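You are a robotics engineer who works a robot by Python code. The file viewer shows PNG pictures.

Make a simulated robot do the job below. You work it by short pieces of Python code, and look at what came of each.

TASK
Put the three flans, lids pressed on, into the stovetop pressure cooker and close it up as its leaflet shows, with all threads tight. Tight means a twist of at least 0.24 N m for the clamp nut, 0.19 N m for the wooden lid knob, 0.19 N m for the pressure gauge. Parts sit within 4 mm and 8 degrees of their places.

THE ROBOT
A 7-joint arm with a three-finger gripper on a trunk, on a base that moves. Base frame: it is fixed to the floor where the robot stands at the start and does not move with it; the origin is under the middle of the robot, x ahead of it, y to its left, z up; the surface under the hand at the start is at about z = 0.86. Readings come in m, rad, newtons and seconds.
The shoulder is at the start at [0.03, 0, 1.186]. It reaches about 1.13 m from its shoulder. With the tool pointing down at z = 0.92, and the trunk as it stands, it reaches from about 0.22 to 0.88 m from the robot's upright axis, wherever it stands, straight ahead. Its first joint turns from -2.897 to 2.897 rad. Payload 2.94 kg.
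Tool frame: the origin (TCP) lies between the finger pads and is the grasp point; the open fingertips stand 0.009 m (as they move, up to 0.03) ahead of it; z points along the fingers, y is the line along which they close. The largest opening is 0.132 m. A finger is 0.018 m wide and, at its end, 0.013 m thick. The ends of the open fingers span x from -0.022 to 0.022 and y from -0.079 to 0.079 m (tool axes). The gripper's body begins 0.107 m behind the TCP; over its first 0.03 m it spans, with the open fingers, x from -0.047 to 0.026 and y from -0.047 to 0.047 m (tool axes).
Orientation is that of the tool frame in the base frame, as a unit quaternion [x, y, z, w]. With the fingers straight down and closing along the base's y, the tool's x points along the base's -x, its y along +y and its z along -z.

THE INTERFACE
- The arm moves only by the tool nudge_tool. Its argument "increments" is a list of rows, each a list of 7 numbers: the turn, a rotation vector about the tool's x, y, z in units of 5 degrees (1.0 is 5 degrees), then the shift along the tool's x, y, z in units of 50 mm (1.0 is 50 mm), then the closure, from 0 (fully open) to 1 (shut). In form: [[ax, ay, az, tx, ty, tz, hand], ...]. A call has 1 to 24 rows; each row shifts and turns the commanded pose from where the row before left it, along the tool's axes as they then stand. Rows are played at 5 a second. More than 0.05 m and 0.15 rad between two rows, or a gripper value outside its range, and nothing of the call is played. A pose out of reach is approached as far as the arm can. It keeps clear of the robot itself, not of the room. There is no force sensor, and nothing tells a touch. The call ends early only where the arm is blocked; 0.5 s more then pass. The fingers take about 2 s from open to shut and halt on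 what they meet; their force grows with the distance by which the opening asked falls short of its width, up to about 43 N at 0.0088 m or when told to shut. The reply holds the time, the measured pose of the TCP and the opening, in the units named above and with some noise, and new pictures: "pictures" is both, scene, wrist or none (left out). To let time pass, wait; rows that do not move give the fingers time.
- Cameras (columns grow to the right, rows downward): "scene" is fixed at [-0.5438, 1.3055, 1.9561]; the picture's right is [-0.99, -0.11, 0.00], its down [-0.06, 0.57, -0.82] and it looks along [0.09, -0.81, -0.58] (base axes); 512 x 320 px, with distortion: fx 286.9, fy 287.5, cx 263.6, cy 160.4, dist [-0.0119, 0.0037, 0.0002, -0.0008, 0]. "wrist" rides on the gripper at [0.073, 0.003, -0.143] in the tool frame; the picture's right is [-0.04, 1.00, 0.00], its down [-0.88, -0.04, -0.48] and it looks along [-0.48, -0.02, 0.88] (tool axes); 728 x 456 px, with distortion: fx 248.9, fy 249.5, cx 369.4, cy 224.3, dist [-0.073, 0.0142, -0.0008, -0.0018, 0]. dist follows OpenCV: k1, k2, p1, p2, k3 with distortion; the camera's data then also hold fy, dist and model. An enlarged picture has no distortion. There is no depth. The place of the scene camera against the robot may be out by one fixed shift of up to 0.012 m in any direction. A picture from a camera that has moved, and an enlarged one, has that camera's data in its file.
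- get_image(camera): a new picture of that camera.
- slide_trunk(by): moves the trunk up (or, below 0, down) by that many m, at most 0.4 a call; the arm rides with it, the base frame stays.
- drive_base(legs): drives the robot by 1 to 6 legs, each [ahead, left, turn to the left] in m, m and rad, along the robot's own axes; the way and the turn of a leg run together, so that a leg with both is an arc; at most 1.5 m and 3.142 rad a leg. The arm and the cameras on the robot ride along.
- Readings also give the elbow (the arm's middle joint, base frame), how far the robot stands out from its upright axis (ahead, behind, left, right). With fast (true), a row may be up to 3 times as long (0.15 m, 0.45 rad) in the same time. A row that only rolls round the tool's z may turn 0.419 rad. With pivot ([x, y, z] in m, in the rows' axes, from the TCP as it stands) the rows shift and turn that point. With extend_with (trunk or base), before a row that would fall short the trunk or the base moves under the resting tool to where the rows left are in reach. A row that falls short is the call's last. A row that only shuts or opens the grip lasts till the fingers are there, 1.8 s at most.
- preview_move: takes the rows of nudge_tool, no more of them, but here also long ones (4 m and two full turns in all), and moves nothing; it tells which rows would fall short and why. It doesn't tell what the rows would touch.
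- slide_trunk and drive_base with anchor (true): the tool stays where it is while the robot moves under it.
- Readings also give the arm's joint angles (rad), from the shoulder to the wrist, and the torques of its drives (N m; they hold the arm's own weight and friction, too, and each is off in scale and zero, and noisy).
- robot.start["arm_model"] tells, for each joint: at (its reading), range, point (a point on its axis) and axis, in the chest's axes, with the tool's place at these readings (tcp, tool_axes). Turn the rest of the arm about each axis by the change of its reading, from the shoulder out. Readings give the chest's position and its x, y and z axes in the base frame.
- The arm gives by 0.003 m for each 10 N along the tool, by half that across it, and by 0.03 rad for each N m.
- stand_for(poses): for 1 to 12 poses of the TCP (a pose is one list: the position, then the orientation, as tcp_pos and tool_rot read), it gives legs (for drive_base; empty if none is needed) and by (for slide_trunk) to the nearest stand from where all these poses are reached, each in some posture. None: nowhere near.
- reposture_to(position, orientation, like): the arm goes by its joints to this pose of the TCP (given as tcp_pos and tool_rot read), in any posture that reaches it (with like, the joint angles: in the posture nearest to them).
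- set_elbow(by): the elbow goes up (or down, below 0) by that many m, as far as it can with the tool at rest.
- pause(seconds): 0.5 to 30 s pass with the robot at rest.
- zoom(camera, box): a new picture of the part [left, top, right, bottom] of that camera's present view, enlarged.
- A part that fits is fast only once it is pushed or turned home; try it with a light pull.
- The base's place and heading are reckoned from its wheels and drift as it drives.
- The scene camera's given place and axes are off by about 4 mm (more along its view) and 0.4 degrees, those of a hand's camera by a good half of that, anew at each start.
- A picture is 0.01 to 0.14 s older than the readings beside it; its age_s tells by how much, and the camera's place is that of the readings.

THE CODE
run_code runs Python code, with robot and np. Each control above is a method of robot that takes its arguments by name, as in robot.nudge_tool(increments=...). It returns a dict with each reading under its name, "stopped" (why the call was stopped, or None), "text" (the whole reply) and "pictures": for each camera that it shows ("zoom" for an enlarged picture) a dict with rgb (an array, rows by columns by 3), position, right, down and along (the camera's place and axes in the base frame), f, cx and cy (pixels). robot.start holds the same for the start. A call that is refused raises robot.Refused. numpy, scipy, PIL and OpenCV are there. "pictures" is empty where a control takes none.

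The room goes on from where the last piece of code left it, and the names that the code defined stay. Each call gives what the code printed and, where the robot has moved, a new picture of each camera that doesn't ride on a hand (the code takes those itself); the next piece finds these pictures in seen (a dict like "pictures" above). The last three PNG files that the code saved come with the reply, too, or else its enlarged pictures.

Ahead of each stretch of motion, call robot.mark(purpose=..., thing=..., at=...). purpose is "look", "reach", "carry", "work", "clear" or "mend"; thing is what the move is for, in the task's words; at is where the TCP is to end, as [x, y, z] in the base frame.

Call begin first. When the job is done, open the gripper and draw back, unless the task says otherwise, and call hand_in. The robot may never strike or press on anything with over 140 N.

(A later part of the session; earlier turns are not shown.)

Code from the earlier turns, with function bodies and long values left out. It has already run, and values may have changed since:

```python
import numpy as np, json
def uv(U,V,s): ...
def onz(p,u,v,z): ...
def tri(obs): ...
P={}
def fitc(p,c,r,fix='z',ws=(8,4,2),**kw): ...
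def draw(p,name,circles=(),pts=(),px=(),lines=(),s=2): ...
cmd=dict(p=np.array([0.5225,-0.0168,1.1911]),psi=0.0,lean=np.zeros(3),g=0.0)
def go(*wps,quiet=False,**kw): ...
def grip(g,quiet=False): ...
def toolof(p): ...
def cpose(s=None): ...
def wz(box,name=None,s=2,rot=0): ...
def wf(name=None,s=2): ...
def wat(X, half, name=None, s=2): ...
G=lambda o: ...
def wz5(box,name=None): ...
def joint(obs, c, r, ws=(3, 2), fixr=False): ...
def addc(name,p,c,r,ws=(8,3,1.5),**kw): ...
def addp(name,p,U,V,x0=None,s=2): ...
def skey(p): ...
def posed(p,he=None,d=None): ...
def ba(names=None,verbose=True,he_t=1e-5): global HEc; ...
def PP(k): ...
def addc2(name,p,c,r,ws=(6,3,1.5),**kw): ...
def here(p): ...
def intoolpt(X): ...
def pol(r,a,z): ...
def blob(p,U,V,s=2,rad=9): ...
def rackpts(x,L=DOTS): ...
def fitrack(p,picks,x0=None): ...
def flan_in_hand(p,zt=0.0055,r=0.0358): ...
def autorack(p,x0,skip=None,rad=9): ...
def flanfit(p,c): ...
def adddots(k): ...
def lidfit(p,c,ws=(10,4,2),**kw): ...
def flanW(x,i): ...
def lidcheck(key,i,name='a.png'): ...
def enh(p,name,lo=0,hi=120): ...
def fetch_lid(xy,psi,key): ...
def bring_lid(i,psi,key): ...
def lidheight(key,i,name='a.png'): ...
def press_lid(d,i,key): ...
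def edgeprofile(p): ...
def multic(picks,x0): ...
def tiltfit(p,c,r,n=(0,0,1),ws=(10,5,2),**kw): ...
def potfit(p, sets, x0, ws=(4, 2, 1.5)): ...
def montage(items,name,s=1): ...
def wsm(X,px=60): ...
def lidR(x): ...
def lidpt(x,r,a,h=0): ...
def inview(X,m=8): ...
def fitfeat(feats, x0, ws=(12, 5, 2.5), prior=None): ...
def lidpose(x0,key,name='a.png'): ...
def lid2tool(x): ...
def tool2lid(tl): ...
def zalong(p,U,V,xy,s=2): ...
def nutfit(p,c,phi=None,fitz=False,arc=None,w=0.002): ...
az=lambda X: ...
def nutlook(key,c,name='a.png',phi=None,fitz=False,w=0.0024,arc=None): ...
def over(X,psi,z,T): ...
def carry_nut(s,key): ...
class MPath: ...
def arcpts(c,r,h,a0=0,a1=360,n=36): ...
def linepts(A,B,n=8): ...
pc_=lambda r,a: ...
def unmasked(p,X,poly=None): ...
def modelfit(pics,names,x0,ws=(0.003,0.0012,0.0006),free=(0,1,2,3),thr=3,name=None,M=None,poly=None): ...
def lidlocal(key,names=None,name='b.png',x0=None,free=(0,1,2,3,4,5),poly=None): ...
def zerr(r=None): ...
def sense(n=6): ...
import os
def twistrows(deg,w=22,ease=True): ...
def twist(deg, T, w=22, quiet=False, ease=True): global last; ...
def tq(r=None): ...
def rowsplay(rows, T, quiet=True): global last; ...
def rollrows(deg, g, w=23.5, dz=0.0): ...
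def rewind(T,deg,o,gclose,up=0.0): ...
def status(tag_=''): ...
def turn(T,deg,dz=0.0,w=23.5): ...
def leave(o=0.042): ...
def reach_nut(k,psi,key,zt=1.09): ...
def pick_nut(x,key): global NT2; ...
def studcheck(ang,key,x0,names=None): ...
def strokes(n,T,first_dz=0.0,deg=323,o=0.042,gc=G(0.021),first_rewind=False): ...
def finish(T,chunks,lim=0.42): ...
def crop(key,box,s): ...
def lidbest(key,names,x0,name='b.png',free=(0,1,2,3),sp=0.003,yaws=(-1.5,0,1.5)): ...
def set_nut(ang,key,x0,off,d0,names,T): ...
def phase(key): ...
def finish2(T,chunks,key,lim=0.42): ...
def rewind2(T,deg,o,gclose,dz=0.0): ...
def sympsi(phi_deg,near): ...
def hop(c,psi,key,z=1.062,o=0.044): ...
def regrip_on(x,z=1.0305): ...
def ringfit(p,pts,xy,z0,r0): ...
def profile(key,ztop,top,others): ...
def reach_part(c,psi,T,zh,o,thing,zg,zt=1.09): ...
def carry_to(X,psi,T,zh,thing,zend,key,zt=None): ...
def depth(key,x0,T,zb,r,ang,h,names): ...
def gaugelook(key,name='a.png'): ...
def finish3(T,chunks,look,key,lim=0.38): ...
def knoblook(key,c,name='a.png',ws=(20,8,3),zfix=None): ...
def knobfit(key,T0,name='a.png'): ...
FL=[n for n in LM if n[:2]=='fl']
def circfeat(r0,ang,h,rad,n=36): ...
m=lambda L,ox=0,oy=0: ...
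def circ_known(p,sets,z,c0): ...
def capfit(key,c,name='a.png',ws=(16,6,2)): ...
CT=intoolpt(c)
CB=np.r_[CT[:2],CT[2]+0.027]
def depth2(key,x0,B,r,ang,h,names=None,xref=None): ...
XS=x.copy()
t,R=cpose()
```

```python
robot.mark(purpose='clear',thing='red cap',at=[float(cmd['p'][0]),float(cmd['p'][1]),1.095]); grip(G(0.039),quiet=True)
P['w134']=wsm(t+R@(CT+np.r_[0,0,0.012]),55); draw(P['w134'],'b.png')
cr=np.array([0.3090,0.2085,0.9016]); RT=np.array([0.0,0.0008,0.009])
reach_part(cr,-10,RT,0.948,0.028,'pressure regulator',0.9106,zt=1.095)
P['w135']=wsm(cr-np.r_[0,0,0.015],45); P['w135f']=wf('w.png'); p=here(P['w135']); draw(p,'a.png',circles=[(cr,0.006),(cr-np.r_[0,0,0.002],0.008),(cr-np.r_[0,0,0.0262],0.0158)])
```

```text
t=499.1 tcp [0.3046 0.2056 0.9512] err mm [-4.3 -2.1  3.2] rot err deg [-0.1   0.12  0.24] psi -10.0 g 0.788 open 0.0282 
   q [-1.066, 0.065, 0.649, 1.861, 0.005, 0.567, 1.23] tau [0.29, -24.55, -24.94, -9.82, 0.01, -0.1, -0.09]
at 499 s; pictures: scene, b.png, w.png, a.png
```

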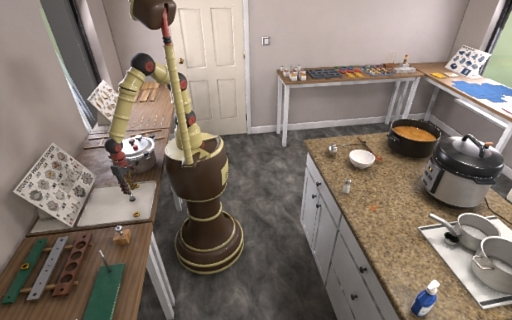

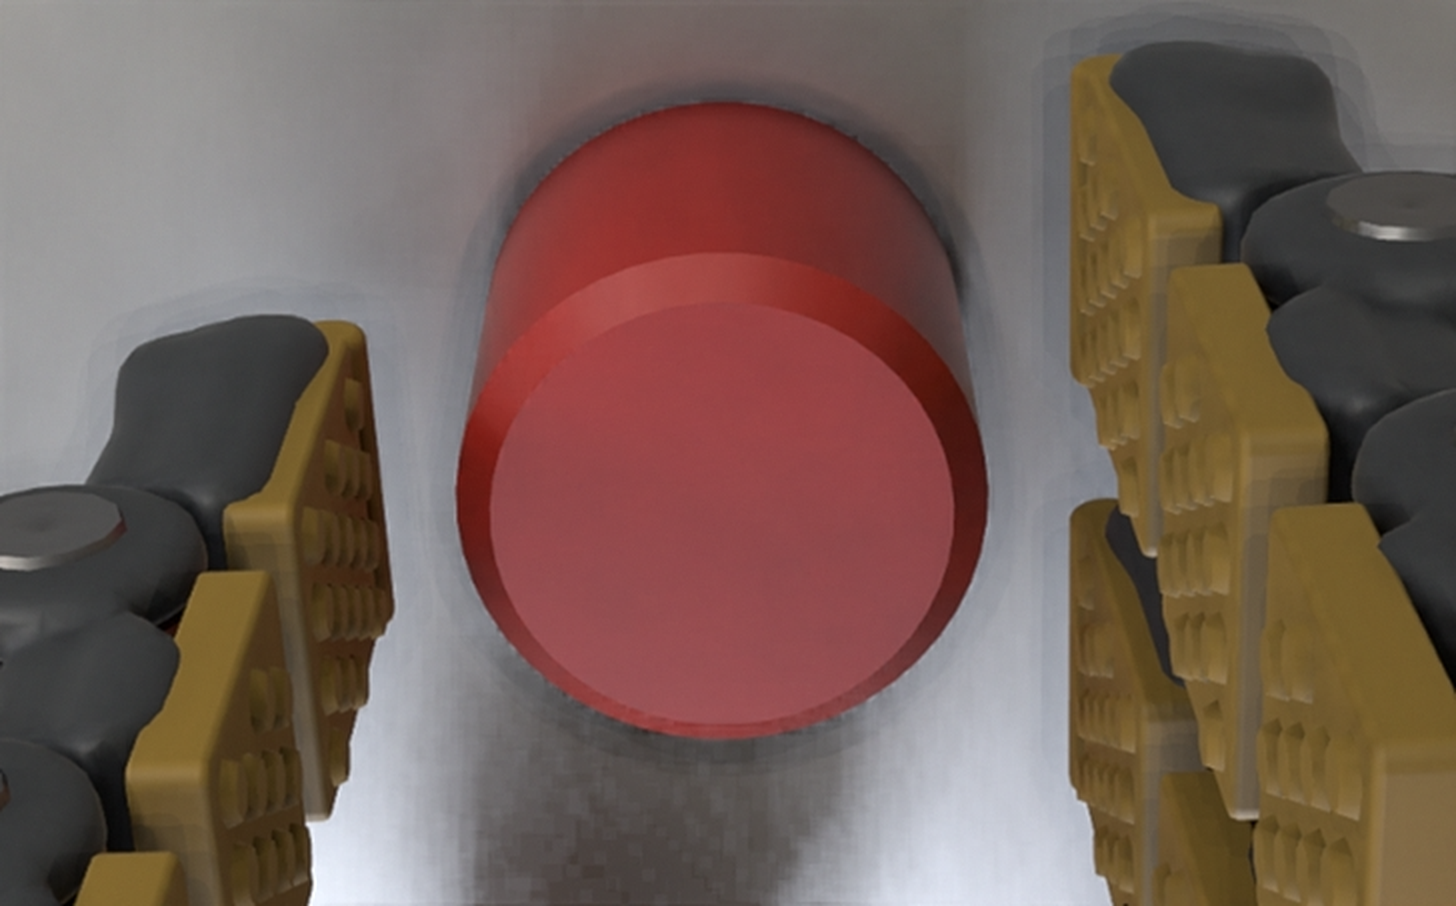

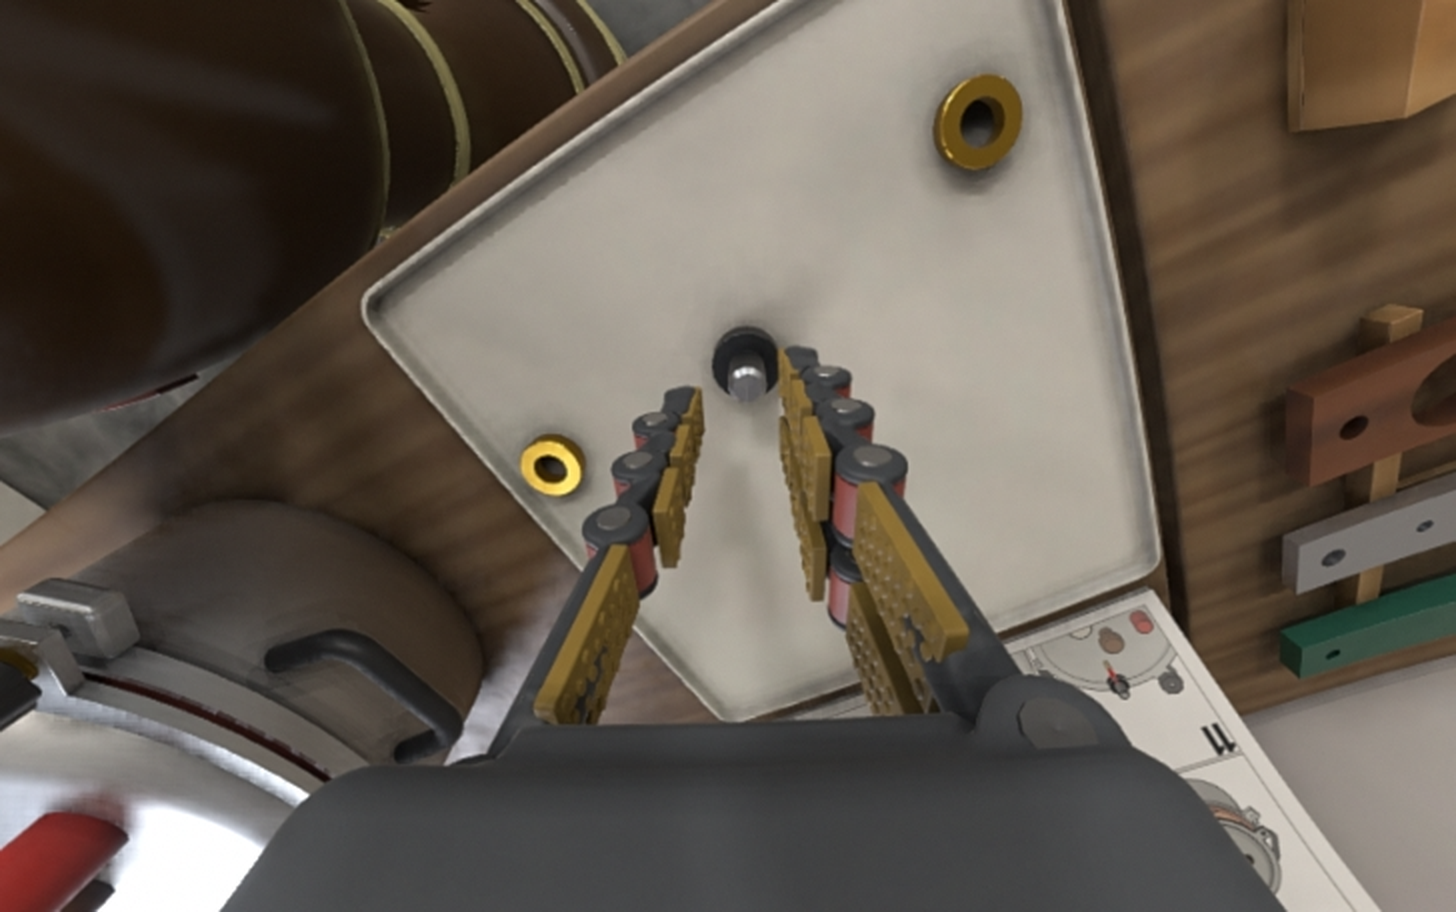

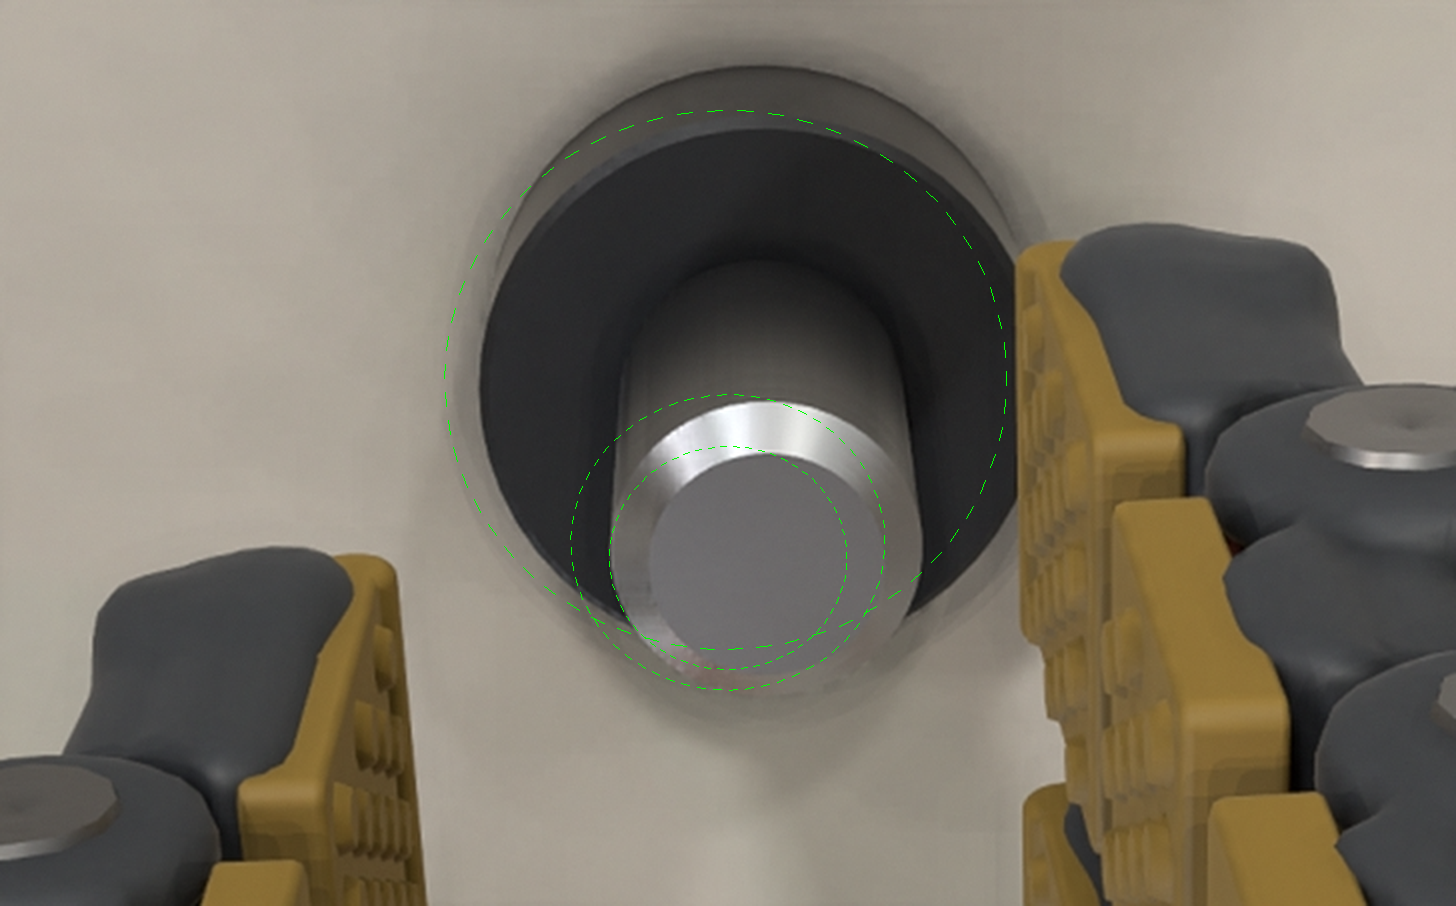

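```python
P['w135_r1']=wz([235,200,320,265]); P['w135_r2']=wz([450,25,560,100])
c=onz(here(P['w135']),*uv(767,564,2),0.9009); print(c,intoolpt(c))
tg=np.array(over(c,cmd['psi'],0.9106,RT)); tg[:2]=cmd['p'][:2]+0.65*(tg[:2]-cmd['p'][:2])
go(dict(p=[tg[0],tg[1],0.932],v=0.02,b=0.006),dict(p=tg,v=0.012))
def regdraw(key,T,name):
    t,R=cpose(); c=t+R@T; P[key]=wsm(c-np.r_[0,0,0.018],45); draw(here(P[key]),name,circles=[(c,0.006),(c-np.r_[0,0,0.002],0.008),(c-np.r_[0,0,0.0262],0.016),(c-np.r_[0,0,0.036],0.016)])
RT[2]=0.0097; regdraw('w136',RT,'b.png')
t,R=cpose(); cc,r=fitc(here(P['w136']),t+R@RT-np.r_[0,0,0.0262],0.016,fix='zr',ws=(24,8,3),arc=(cmd['psi']+110,cmd['psi']+250),pol=1); T=intoolpt(cc); print(T,fitc.info)
if np.linalg.norm(T[:2]-RT[:2])<0.003:
    grip(G(0.005)); regdraw('w137',RT,'a.png')
os.remove('w.png')
```

```text
[0.3099 0.2103 0.9009] [-0.0007  0.0028  0.0471]
t=500.2 tcp [0.3053 0.2065 0.9129] err mm [-4.2 -2.4  2.3] rot err deg [-0.1   0.12  0.24] psi -10.0 g 0.788 open 0.0282 
   q [-1.065, 0.122, 0.688, 1.838, 0.007, 0.494, 1.227] tau [0.77, -25.88, -24.93, -8.86, -0.04, -0.13, -0.08]
[-0.0003  0.0023  0.0359] n=80/80 rms=0.10mm
t=501.3 tcp [0.3054 0.2064 0.9132] err mm [-4.1 -2.5  2.6] rot err deg [-0.09  0.24  0.24] psi -10.0 g 0.962 open 0.0149 
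   q [-1.065, 0.122, 0.688, 1.838, 0.007, 0.496, 1.227] tau [0.18, -26.23, -24.99, -8.69, -0.1, -0.07, -0.01]
at 501 s; pictures: scene, b.png, a.png
```

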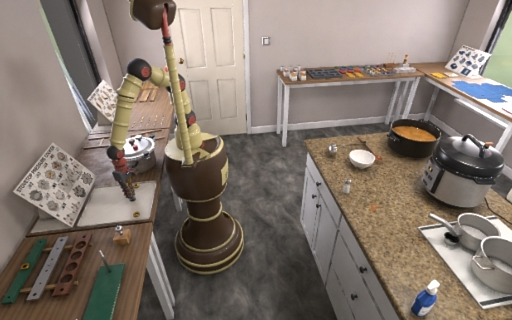

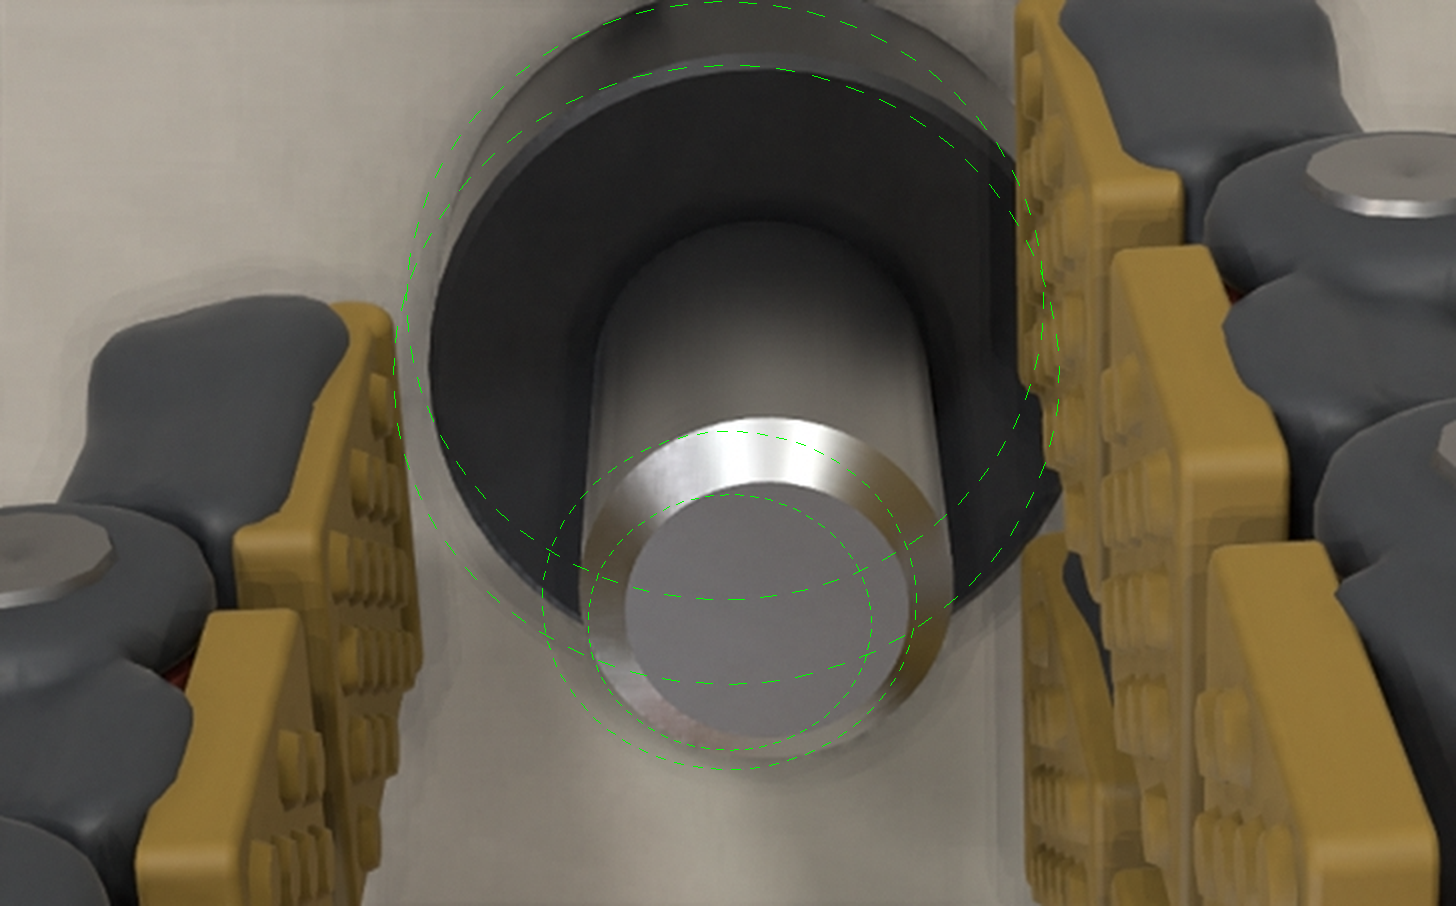

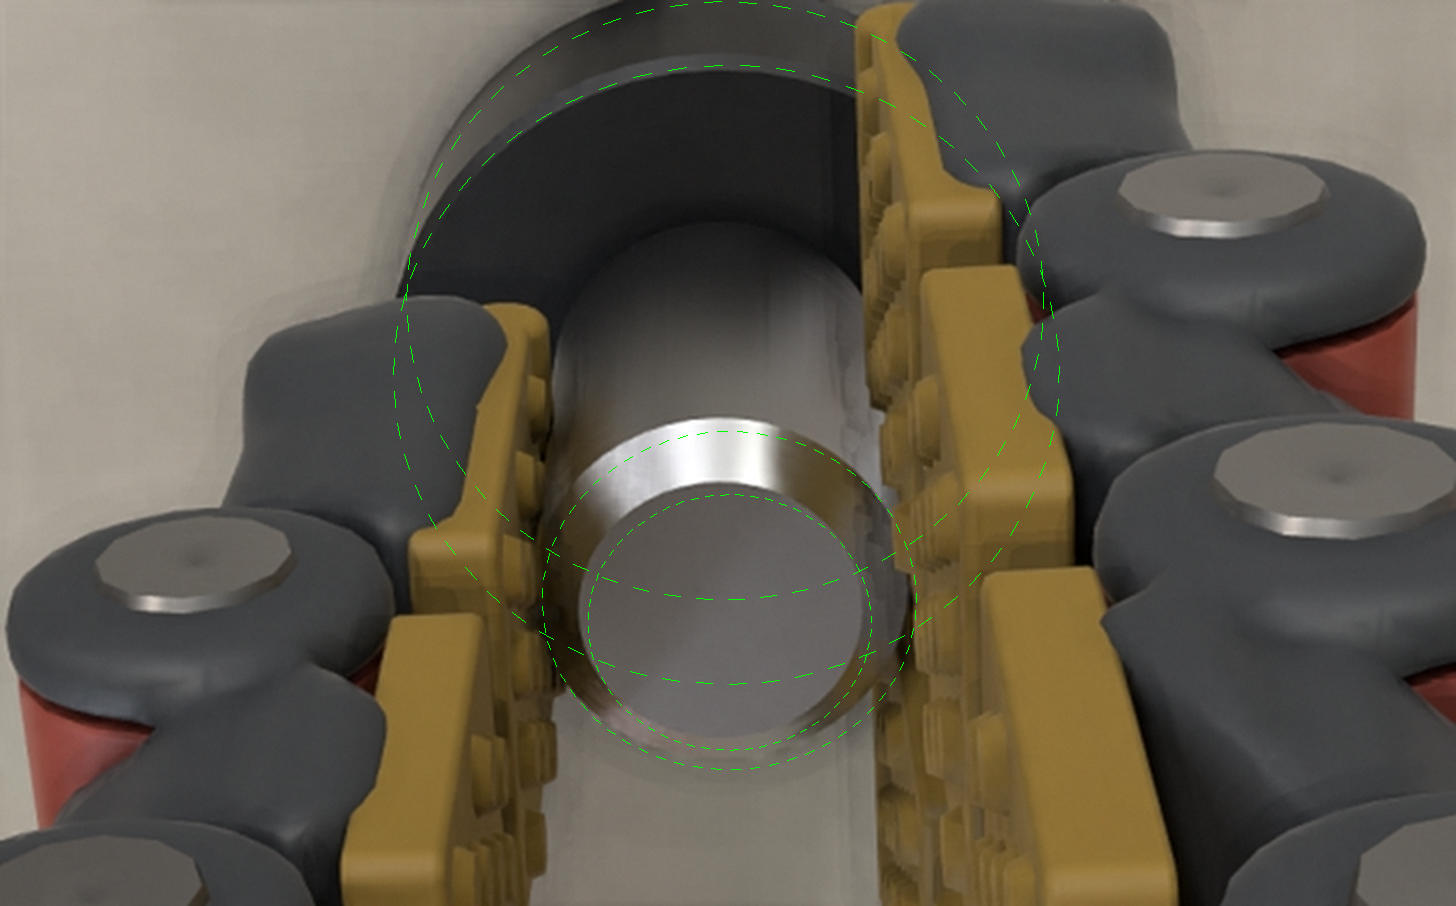

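```python
RT=np.array([0.00055,0.0005,0.0097]); RB=np.array([0.0005,0.00055,0.0457])
XL=np.r_[0.4355,-0.1230,0.991,np.radians(13.7),0,0]
ve=lidpt(XL,0.062,0,0.038); print(ve)
carry_to(ve,5,RB,1.145,'pressure regulator',1.055,'w138')
x=lidlocal('w138l',names=FL,x0=XL,free=(0,1,2)); ve=lidpt(x,0.062,0,0.038); t,R=cpose(); print('d mm',(ve-t-R@RB)*1000)
P['w138v']=wsm(ve,26); draw(here(P['w138v']),'a.png',circles=[(ve,0.002),(ve-np.r_[0,0,0.003],0.004),(ve-np.r_[0,0,0.0226],0.004)]); os.remove('w.png')
```

```text
[ 0.4957 -0.1083  1.029 ]
t=504.8 tcp [ 0.4937 -0.1104  1.1483] err mm [-2.7 -1.7  3.3] rot err deg [0.   0.   0.04] psi 5.0 g 0.962 open 0.0149 
   q [-0.197, -0.216, 0.442, 1.923, 0.0, 0.99, 0.108] tau [0.29, -18.04, -23.09, -13.42, -0.03, -0.07, -0.07]
lid [ 0.4362 -0.1228  0.99  ] yaw 13.70 tilt [0. 0.] n=67 med=0.04mm
d mm [  0.744    0.1671 -71.3492]
at 505 s; pictures: scene, b.png, a.png
```

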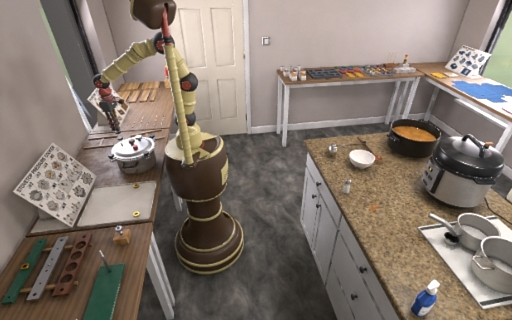

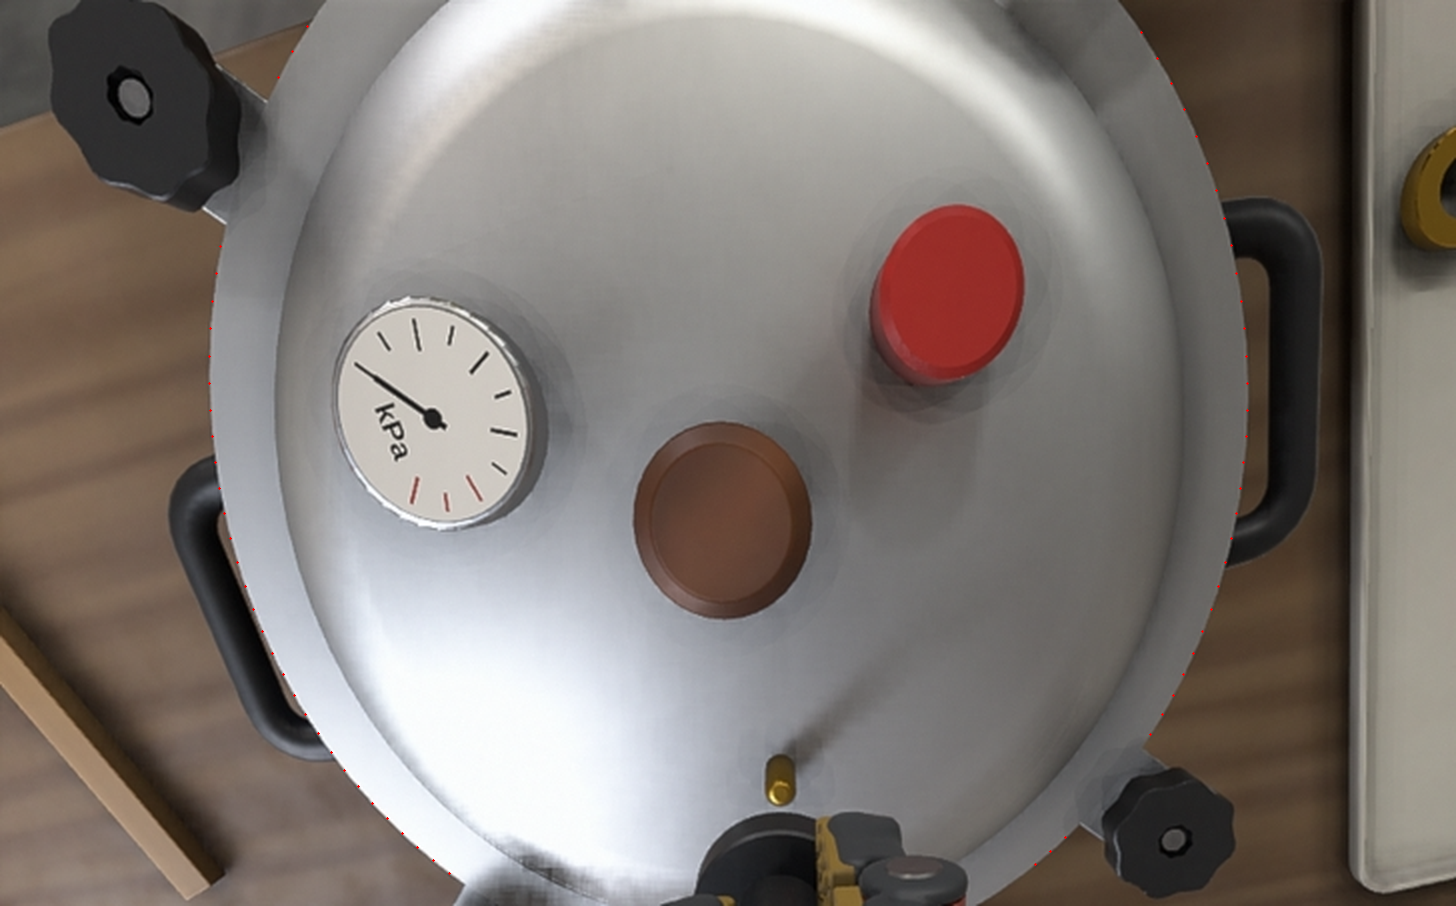

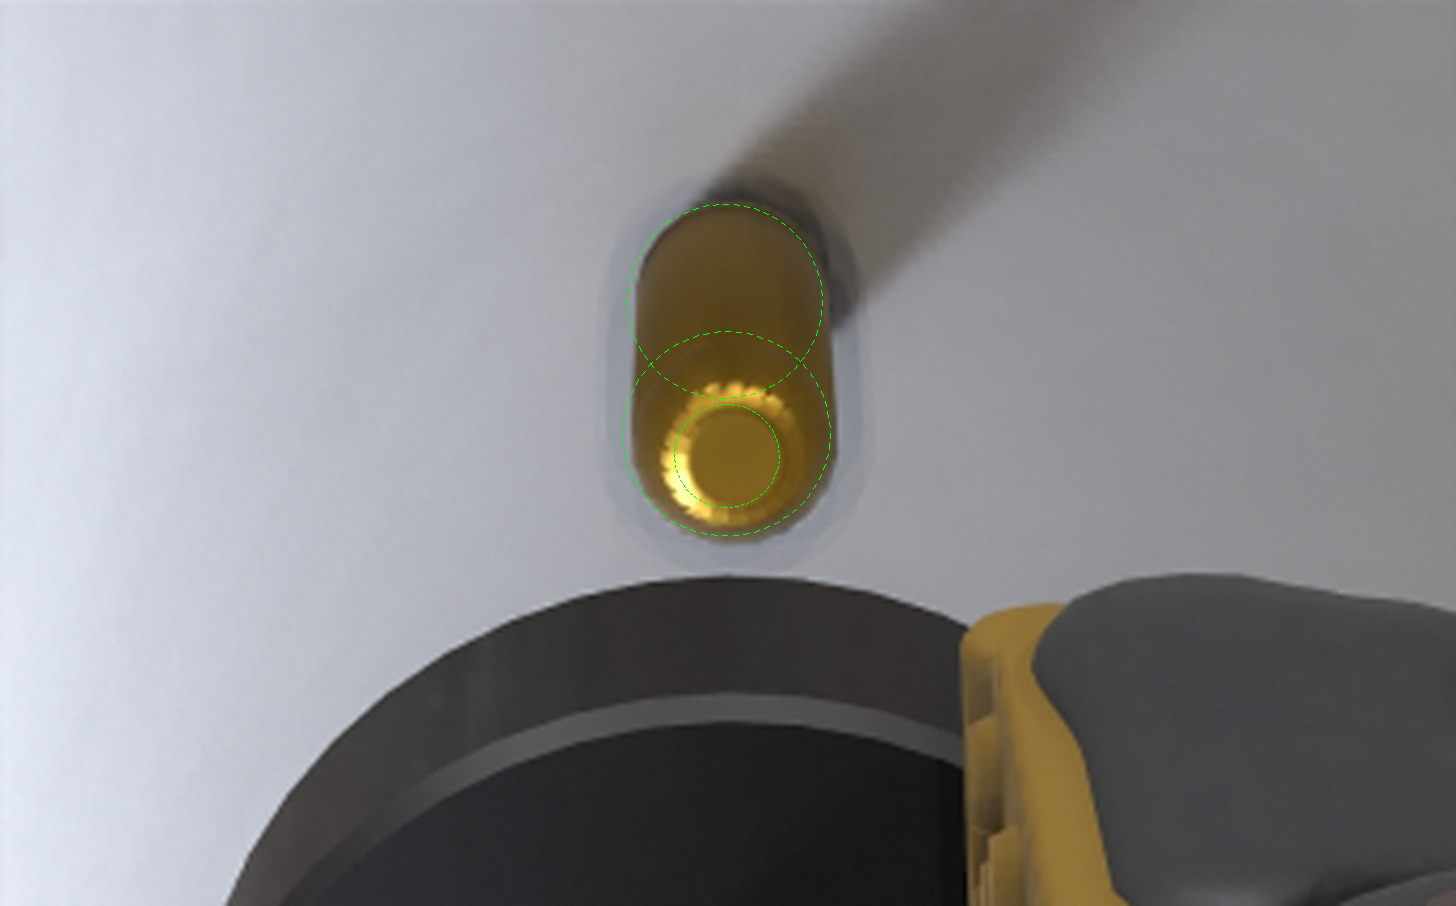

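```python
ve2=onz(here(P['w138v']),*uv(734,459,2),ve[2]); XV=x.copy(); XV[3]=np.arctan2(*(ve2-x[:3])[1::-1]); rv=np.hypot(*(ve2-x[:3])[:2]); print(np.degrees(XV[3]),rv)
d=ve2-t-R@RB; tg=cmd['p']+np.r_[d[:2]*0.6,0]
go(dict(p=[tg[0],tg[1],1.0785],v=0.022))
x,d=depth2('w139l',XV+np.r_[0,0,0.0007,0,0,0],RB,rv,0,0.038); XV=x.copy()
if np.linalg.norm(d[:2])<0.002:
    tg=cmd['p']+np.r_[d[:2]*0.55,0]; z0=cmd['p'][2]+d[2]
    go(dict(p=[tg[0],tg[1],z0+0.001],v=0.003,b=0.001),dict(z=z0-0.008,v=0.004))
    x,d=depth2('w140l',XV,RB,rv,0,0.038); regdraw('w140',RT,'a.png')
```

```text
13.924516131448991 0.06215496428422503
t=506.2 tcp [ 0.4937 -0.11    1.08  ] err mm [-3.2 -1.5  1.5] rot err deg [0.   0.   0.04] psi 5.0 g 0.962 open 0.0149 
   q [-0.197, -0.168, 0.52, 1.957, 0.0, 0.831, 0.108] tau [0.18, -19.51, -23.56, -12.22, -0.02, -0.08, -0.08]
lid [ 0.4357 -0.1231  0.9908] yaw 13.92 tilt [0. 0.] n=58 med=0.05mm
target top - part bottom mm [-0.2 -0.1 -4. ] push mm -0.2
t=507.3 tcp [ 0.4951 -0.1091  1.0696] err mm [-1.7 -0.6  3.1] rot err deg [-0.    0.11  0.04] psi 5.0 g 0.962 open 0.0149 
   q [-0.195, -0.157, 0.534, 1.957, 0.002, 0.805, 0.106] tau [0.45, -19.37, -24.57, -13.07, -0.03, -0.11, -0.09]
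lid [ 0.4356 -0.123   0.9898] yaw 13.92 tilt [0. 0.] n=57 med=0.07mm
target top - part bottom mm [-0.2  0.1  7. ] push mm 1.0
at 507 s; pictures: scene, b.png, a.png
```

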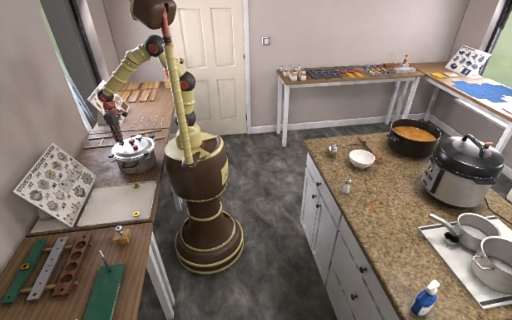

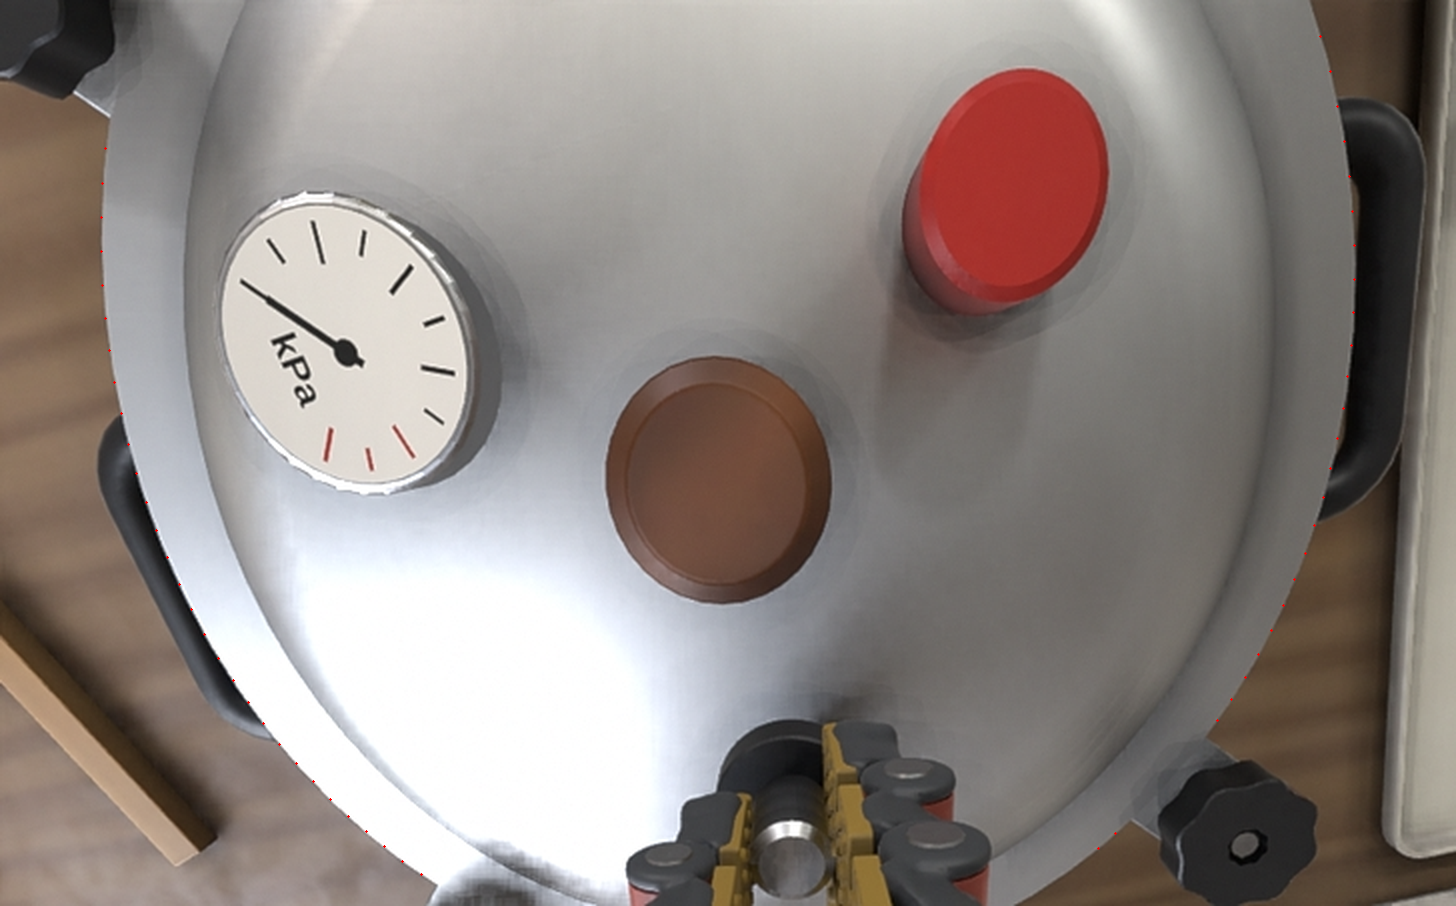

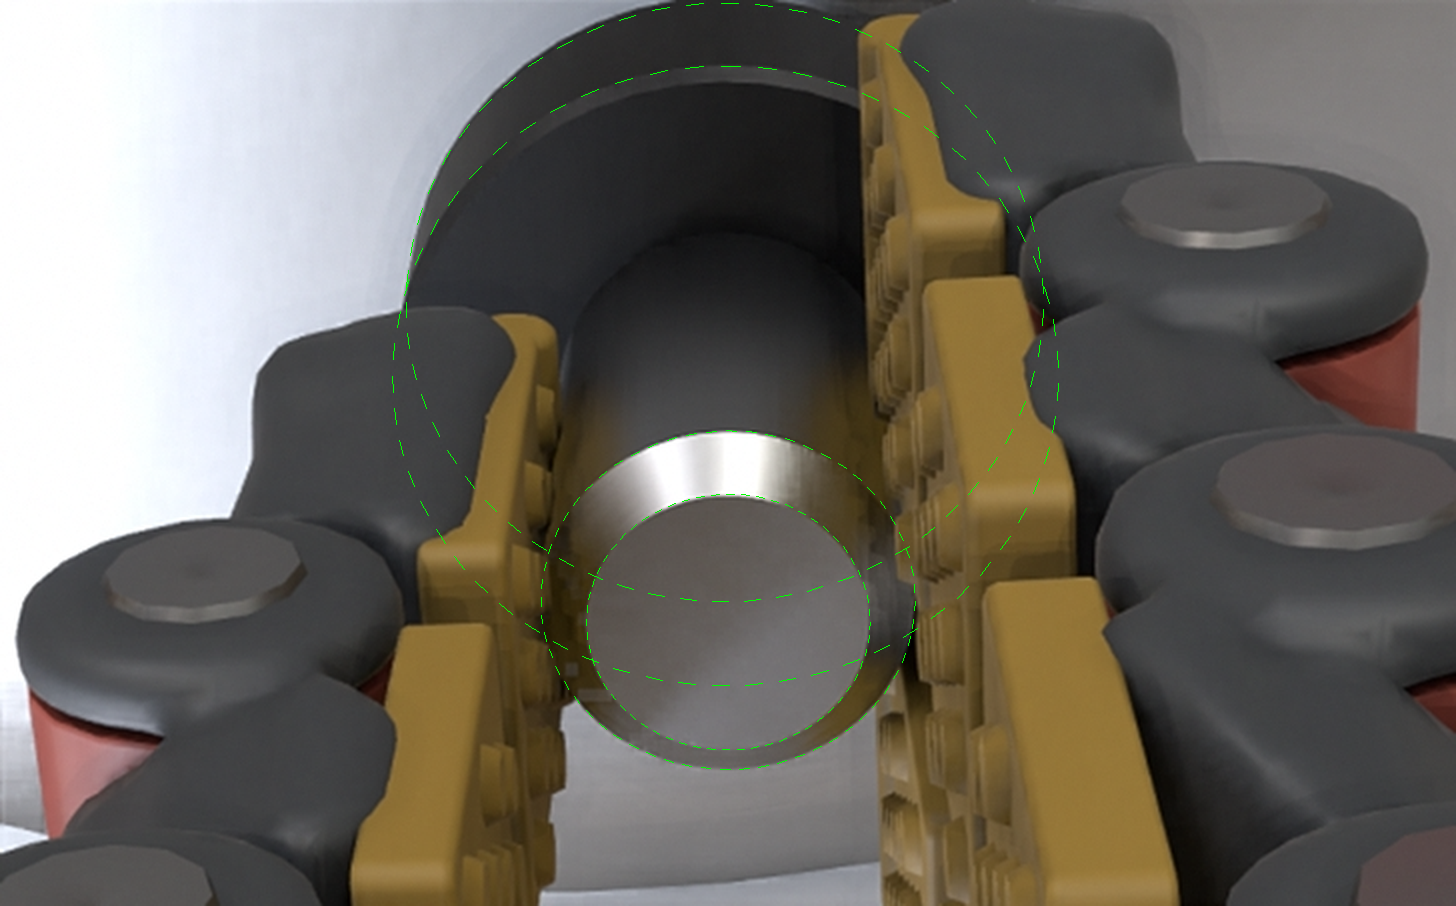

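```python
for k in range(3):
    go(dict(dp=[0,0,-0.008 if k==0 else -0.0065],v=0.004))
    x,d=depth2('w141l%d'%k,x,RB,rv,0,0.038,xref=XV)
    if (XV[2]-x[2])>0.0022: break
regdraw('w141',RT,'a.png')
```

```text
t=508.5 tcp [ 0.4951 -0.1112  1.0609] err mm [-1.7 -2.7  2.4] rot err deg [0.   0.   0.04] psi 5.0 g 0.962 open 0.0149 
   q [-0.195, -0.15, 0.545, 1.96, 0.002, 0.784, 0.106] tau [0.96, -19.07, -24.11, -12.68, -0.01, -0.09, -0.1]
lid [ 0.4356 -0.1229  0.9904] yaw 13.92 tilt [0. 0.] n=58 med=0.05mm
target top - part bottom mm [-0.2  0.2 15.6] push mm 0.4
t=509.4 tcp [ 0.4948 -0.1113  1.0547] err mm [-2.  -2.8  2.7] rot err deg [-0.    0.11  0.04] psi 5.0 g 0.962 open 0.0149 
   q [-0.195, -0.143, 0.552, 1.96, 0.002, 0.771, 0.106] tau [0.58, -19.46, -23.18, -11.55, -0.18, -0.29, -0.03]
lid [ 0.4356 -0.123   0.9898] yaw 13.92 tilt [0. 0.] n=57 med=0.05mm
target top - part bottom mm [-0.2  0.1 21.5] push mm 1.0
t=510.1 tcp [ 0.4948 -0.1112  1.0547] err mm [-2.  -2.7  9.2] rot err deg [0.   0.   0.04] psi 5.0 g 0.962 open 0.0149 
   q [-0.195, -0.138, 0.552, 1.957, 0.002, 0.77, 0.106] tau [0.98, -12.19, -15.71, -8.57, -0.09, -0.81, -0.12]
lid [ 0.4253 -0.1245  0.9929] yaw 13.92 tilt [0. 0.] n=14 med=0.07mm
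target top - part bottom mm [-10.5  -1.4  31.1] push mm -2.1
at 510 s; pictures: scene, b.png, a.png
```

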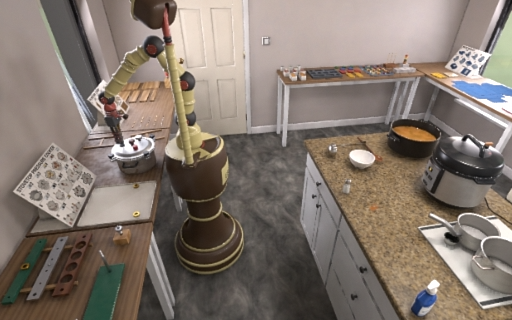

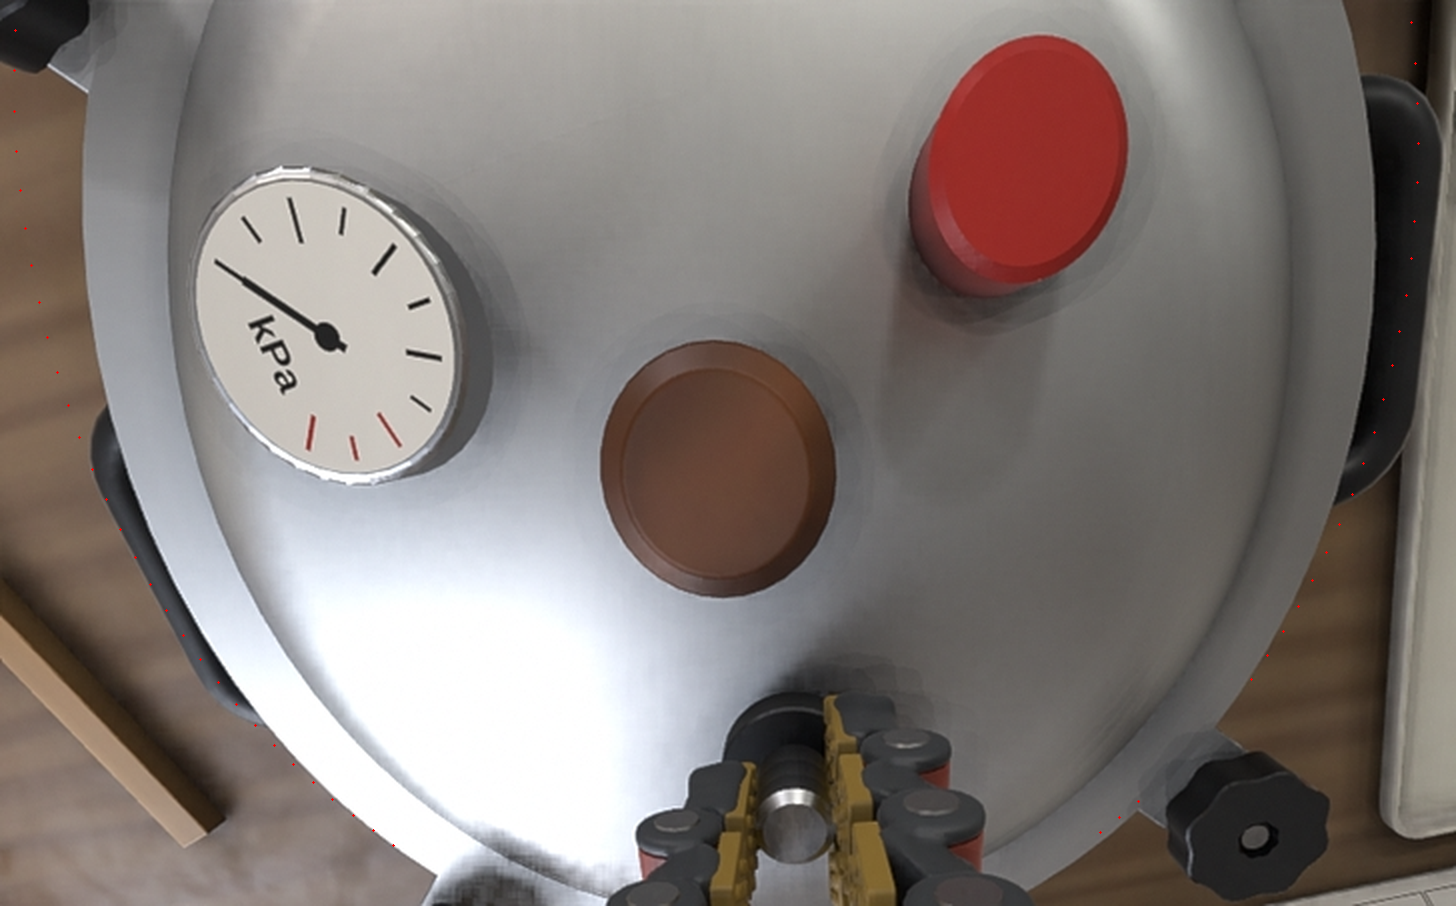

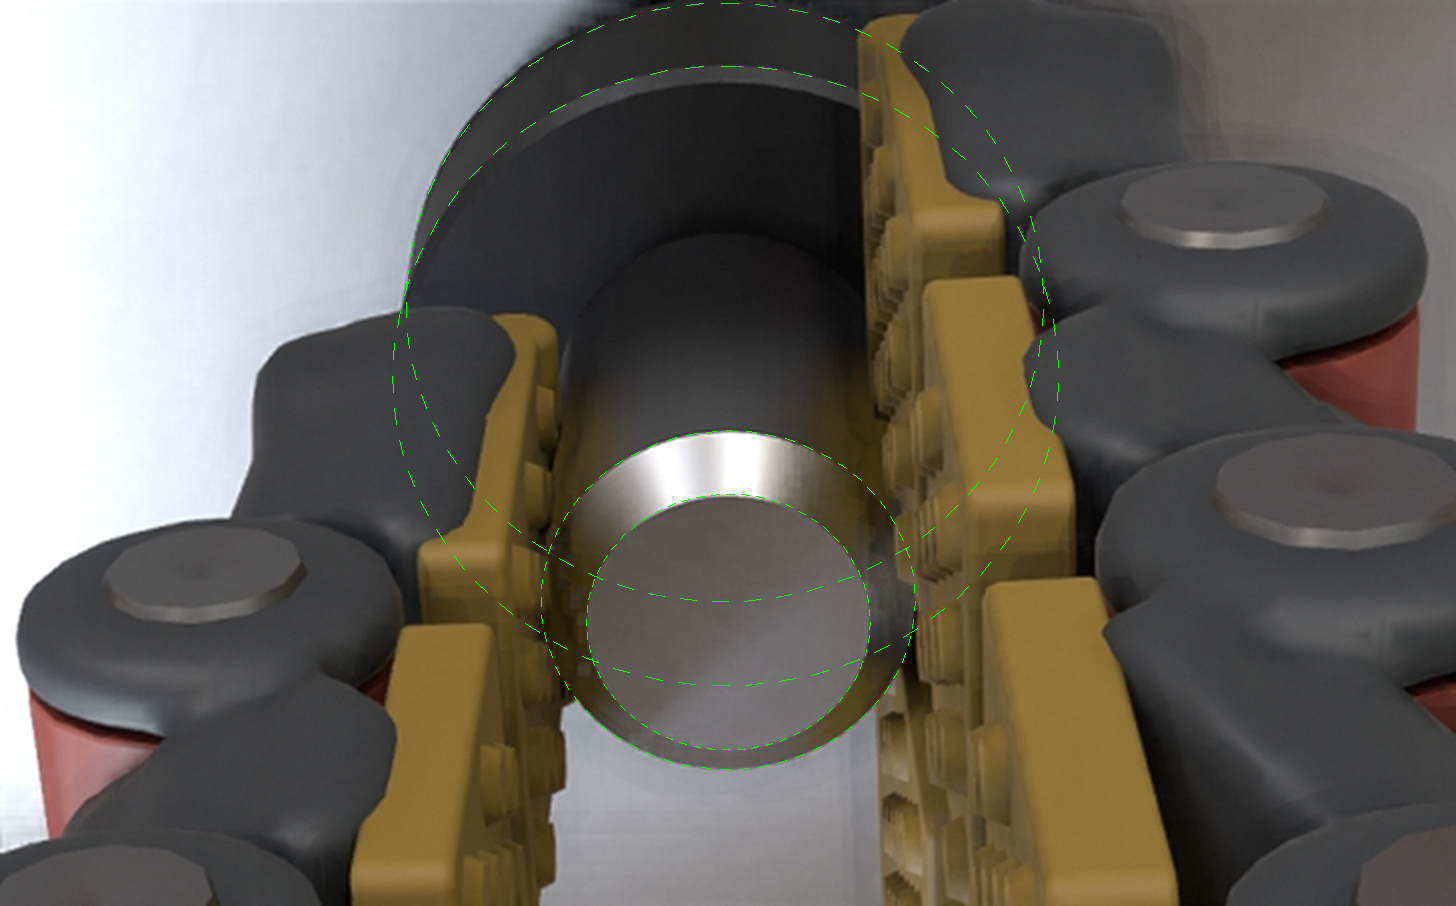

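```python
go(dict(z=1.0540,v=0.004))
x,d=depth2('w142l',XV,RB,rv,0,0.038,xref=XV); regdraw('w142',RT,'a.png'); os.remove('b.png')
pp=here(P['w135_r1']); draw(pp,'c.png')
```

```text
t=511.3 tcp [ 0.494  -0.1105  1.0556] err mm [-2.8 -2.   1.6] rot err deg [0.   0.   0.04] psi 5.0 g 0.962 open 0.0149 
   q [-0.195, -0.147, 0.55, 1.963, 0.002, 0.771, 0.106] tau [0.07, -20.0, -23.77, -11.68, -0.1, -0.04, -0.03]
lid [ 0.4359 -0.1228  0.9907] yaw 13.92 tilt [0. 0.] n=57 med=0.04mm
target top - part bottom mm [ 0.1  0.3 20.4] push mm 0.2
at 511 s; pictures: scene, a.png, c.png
```

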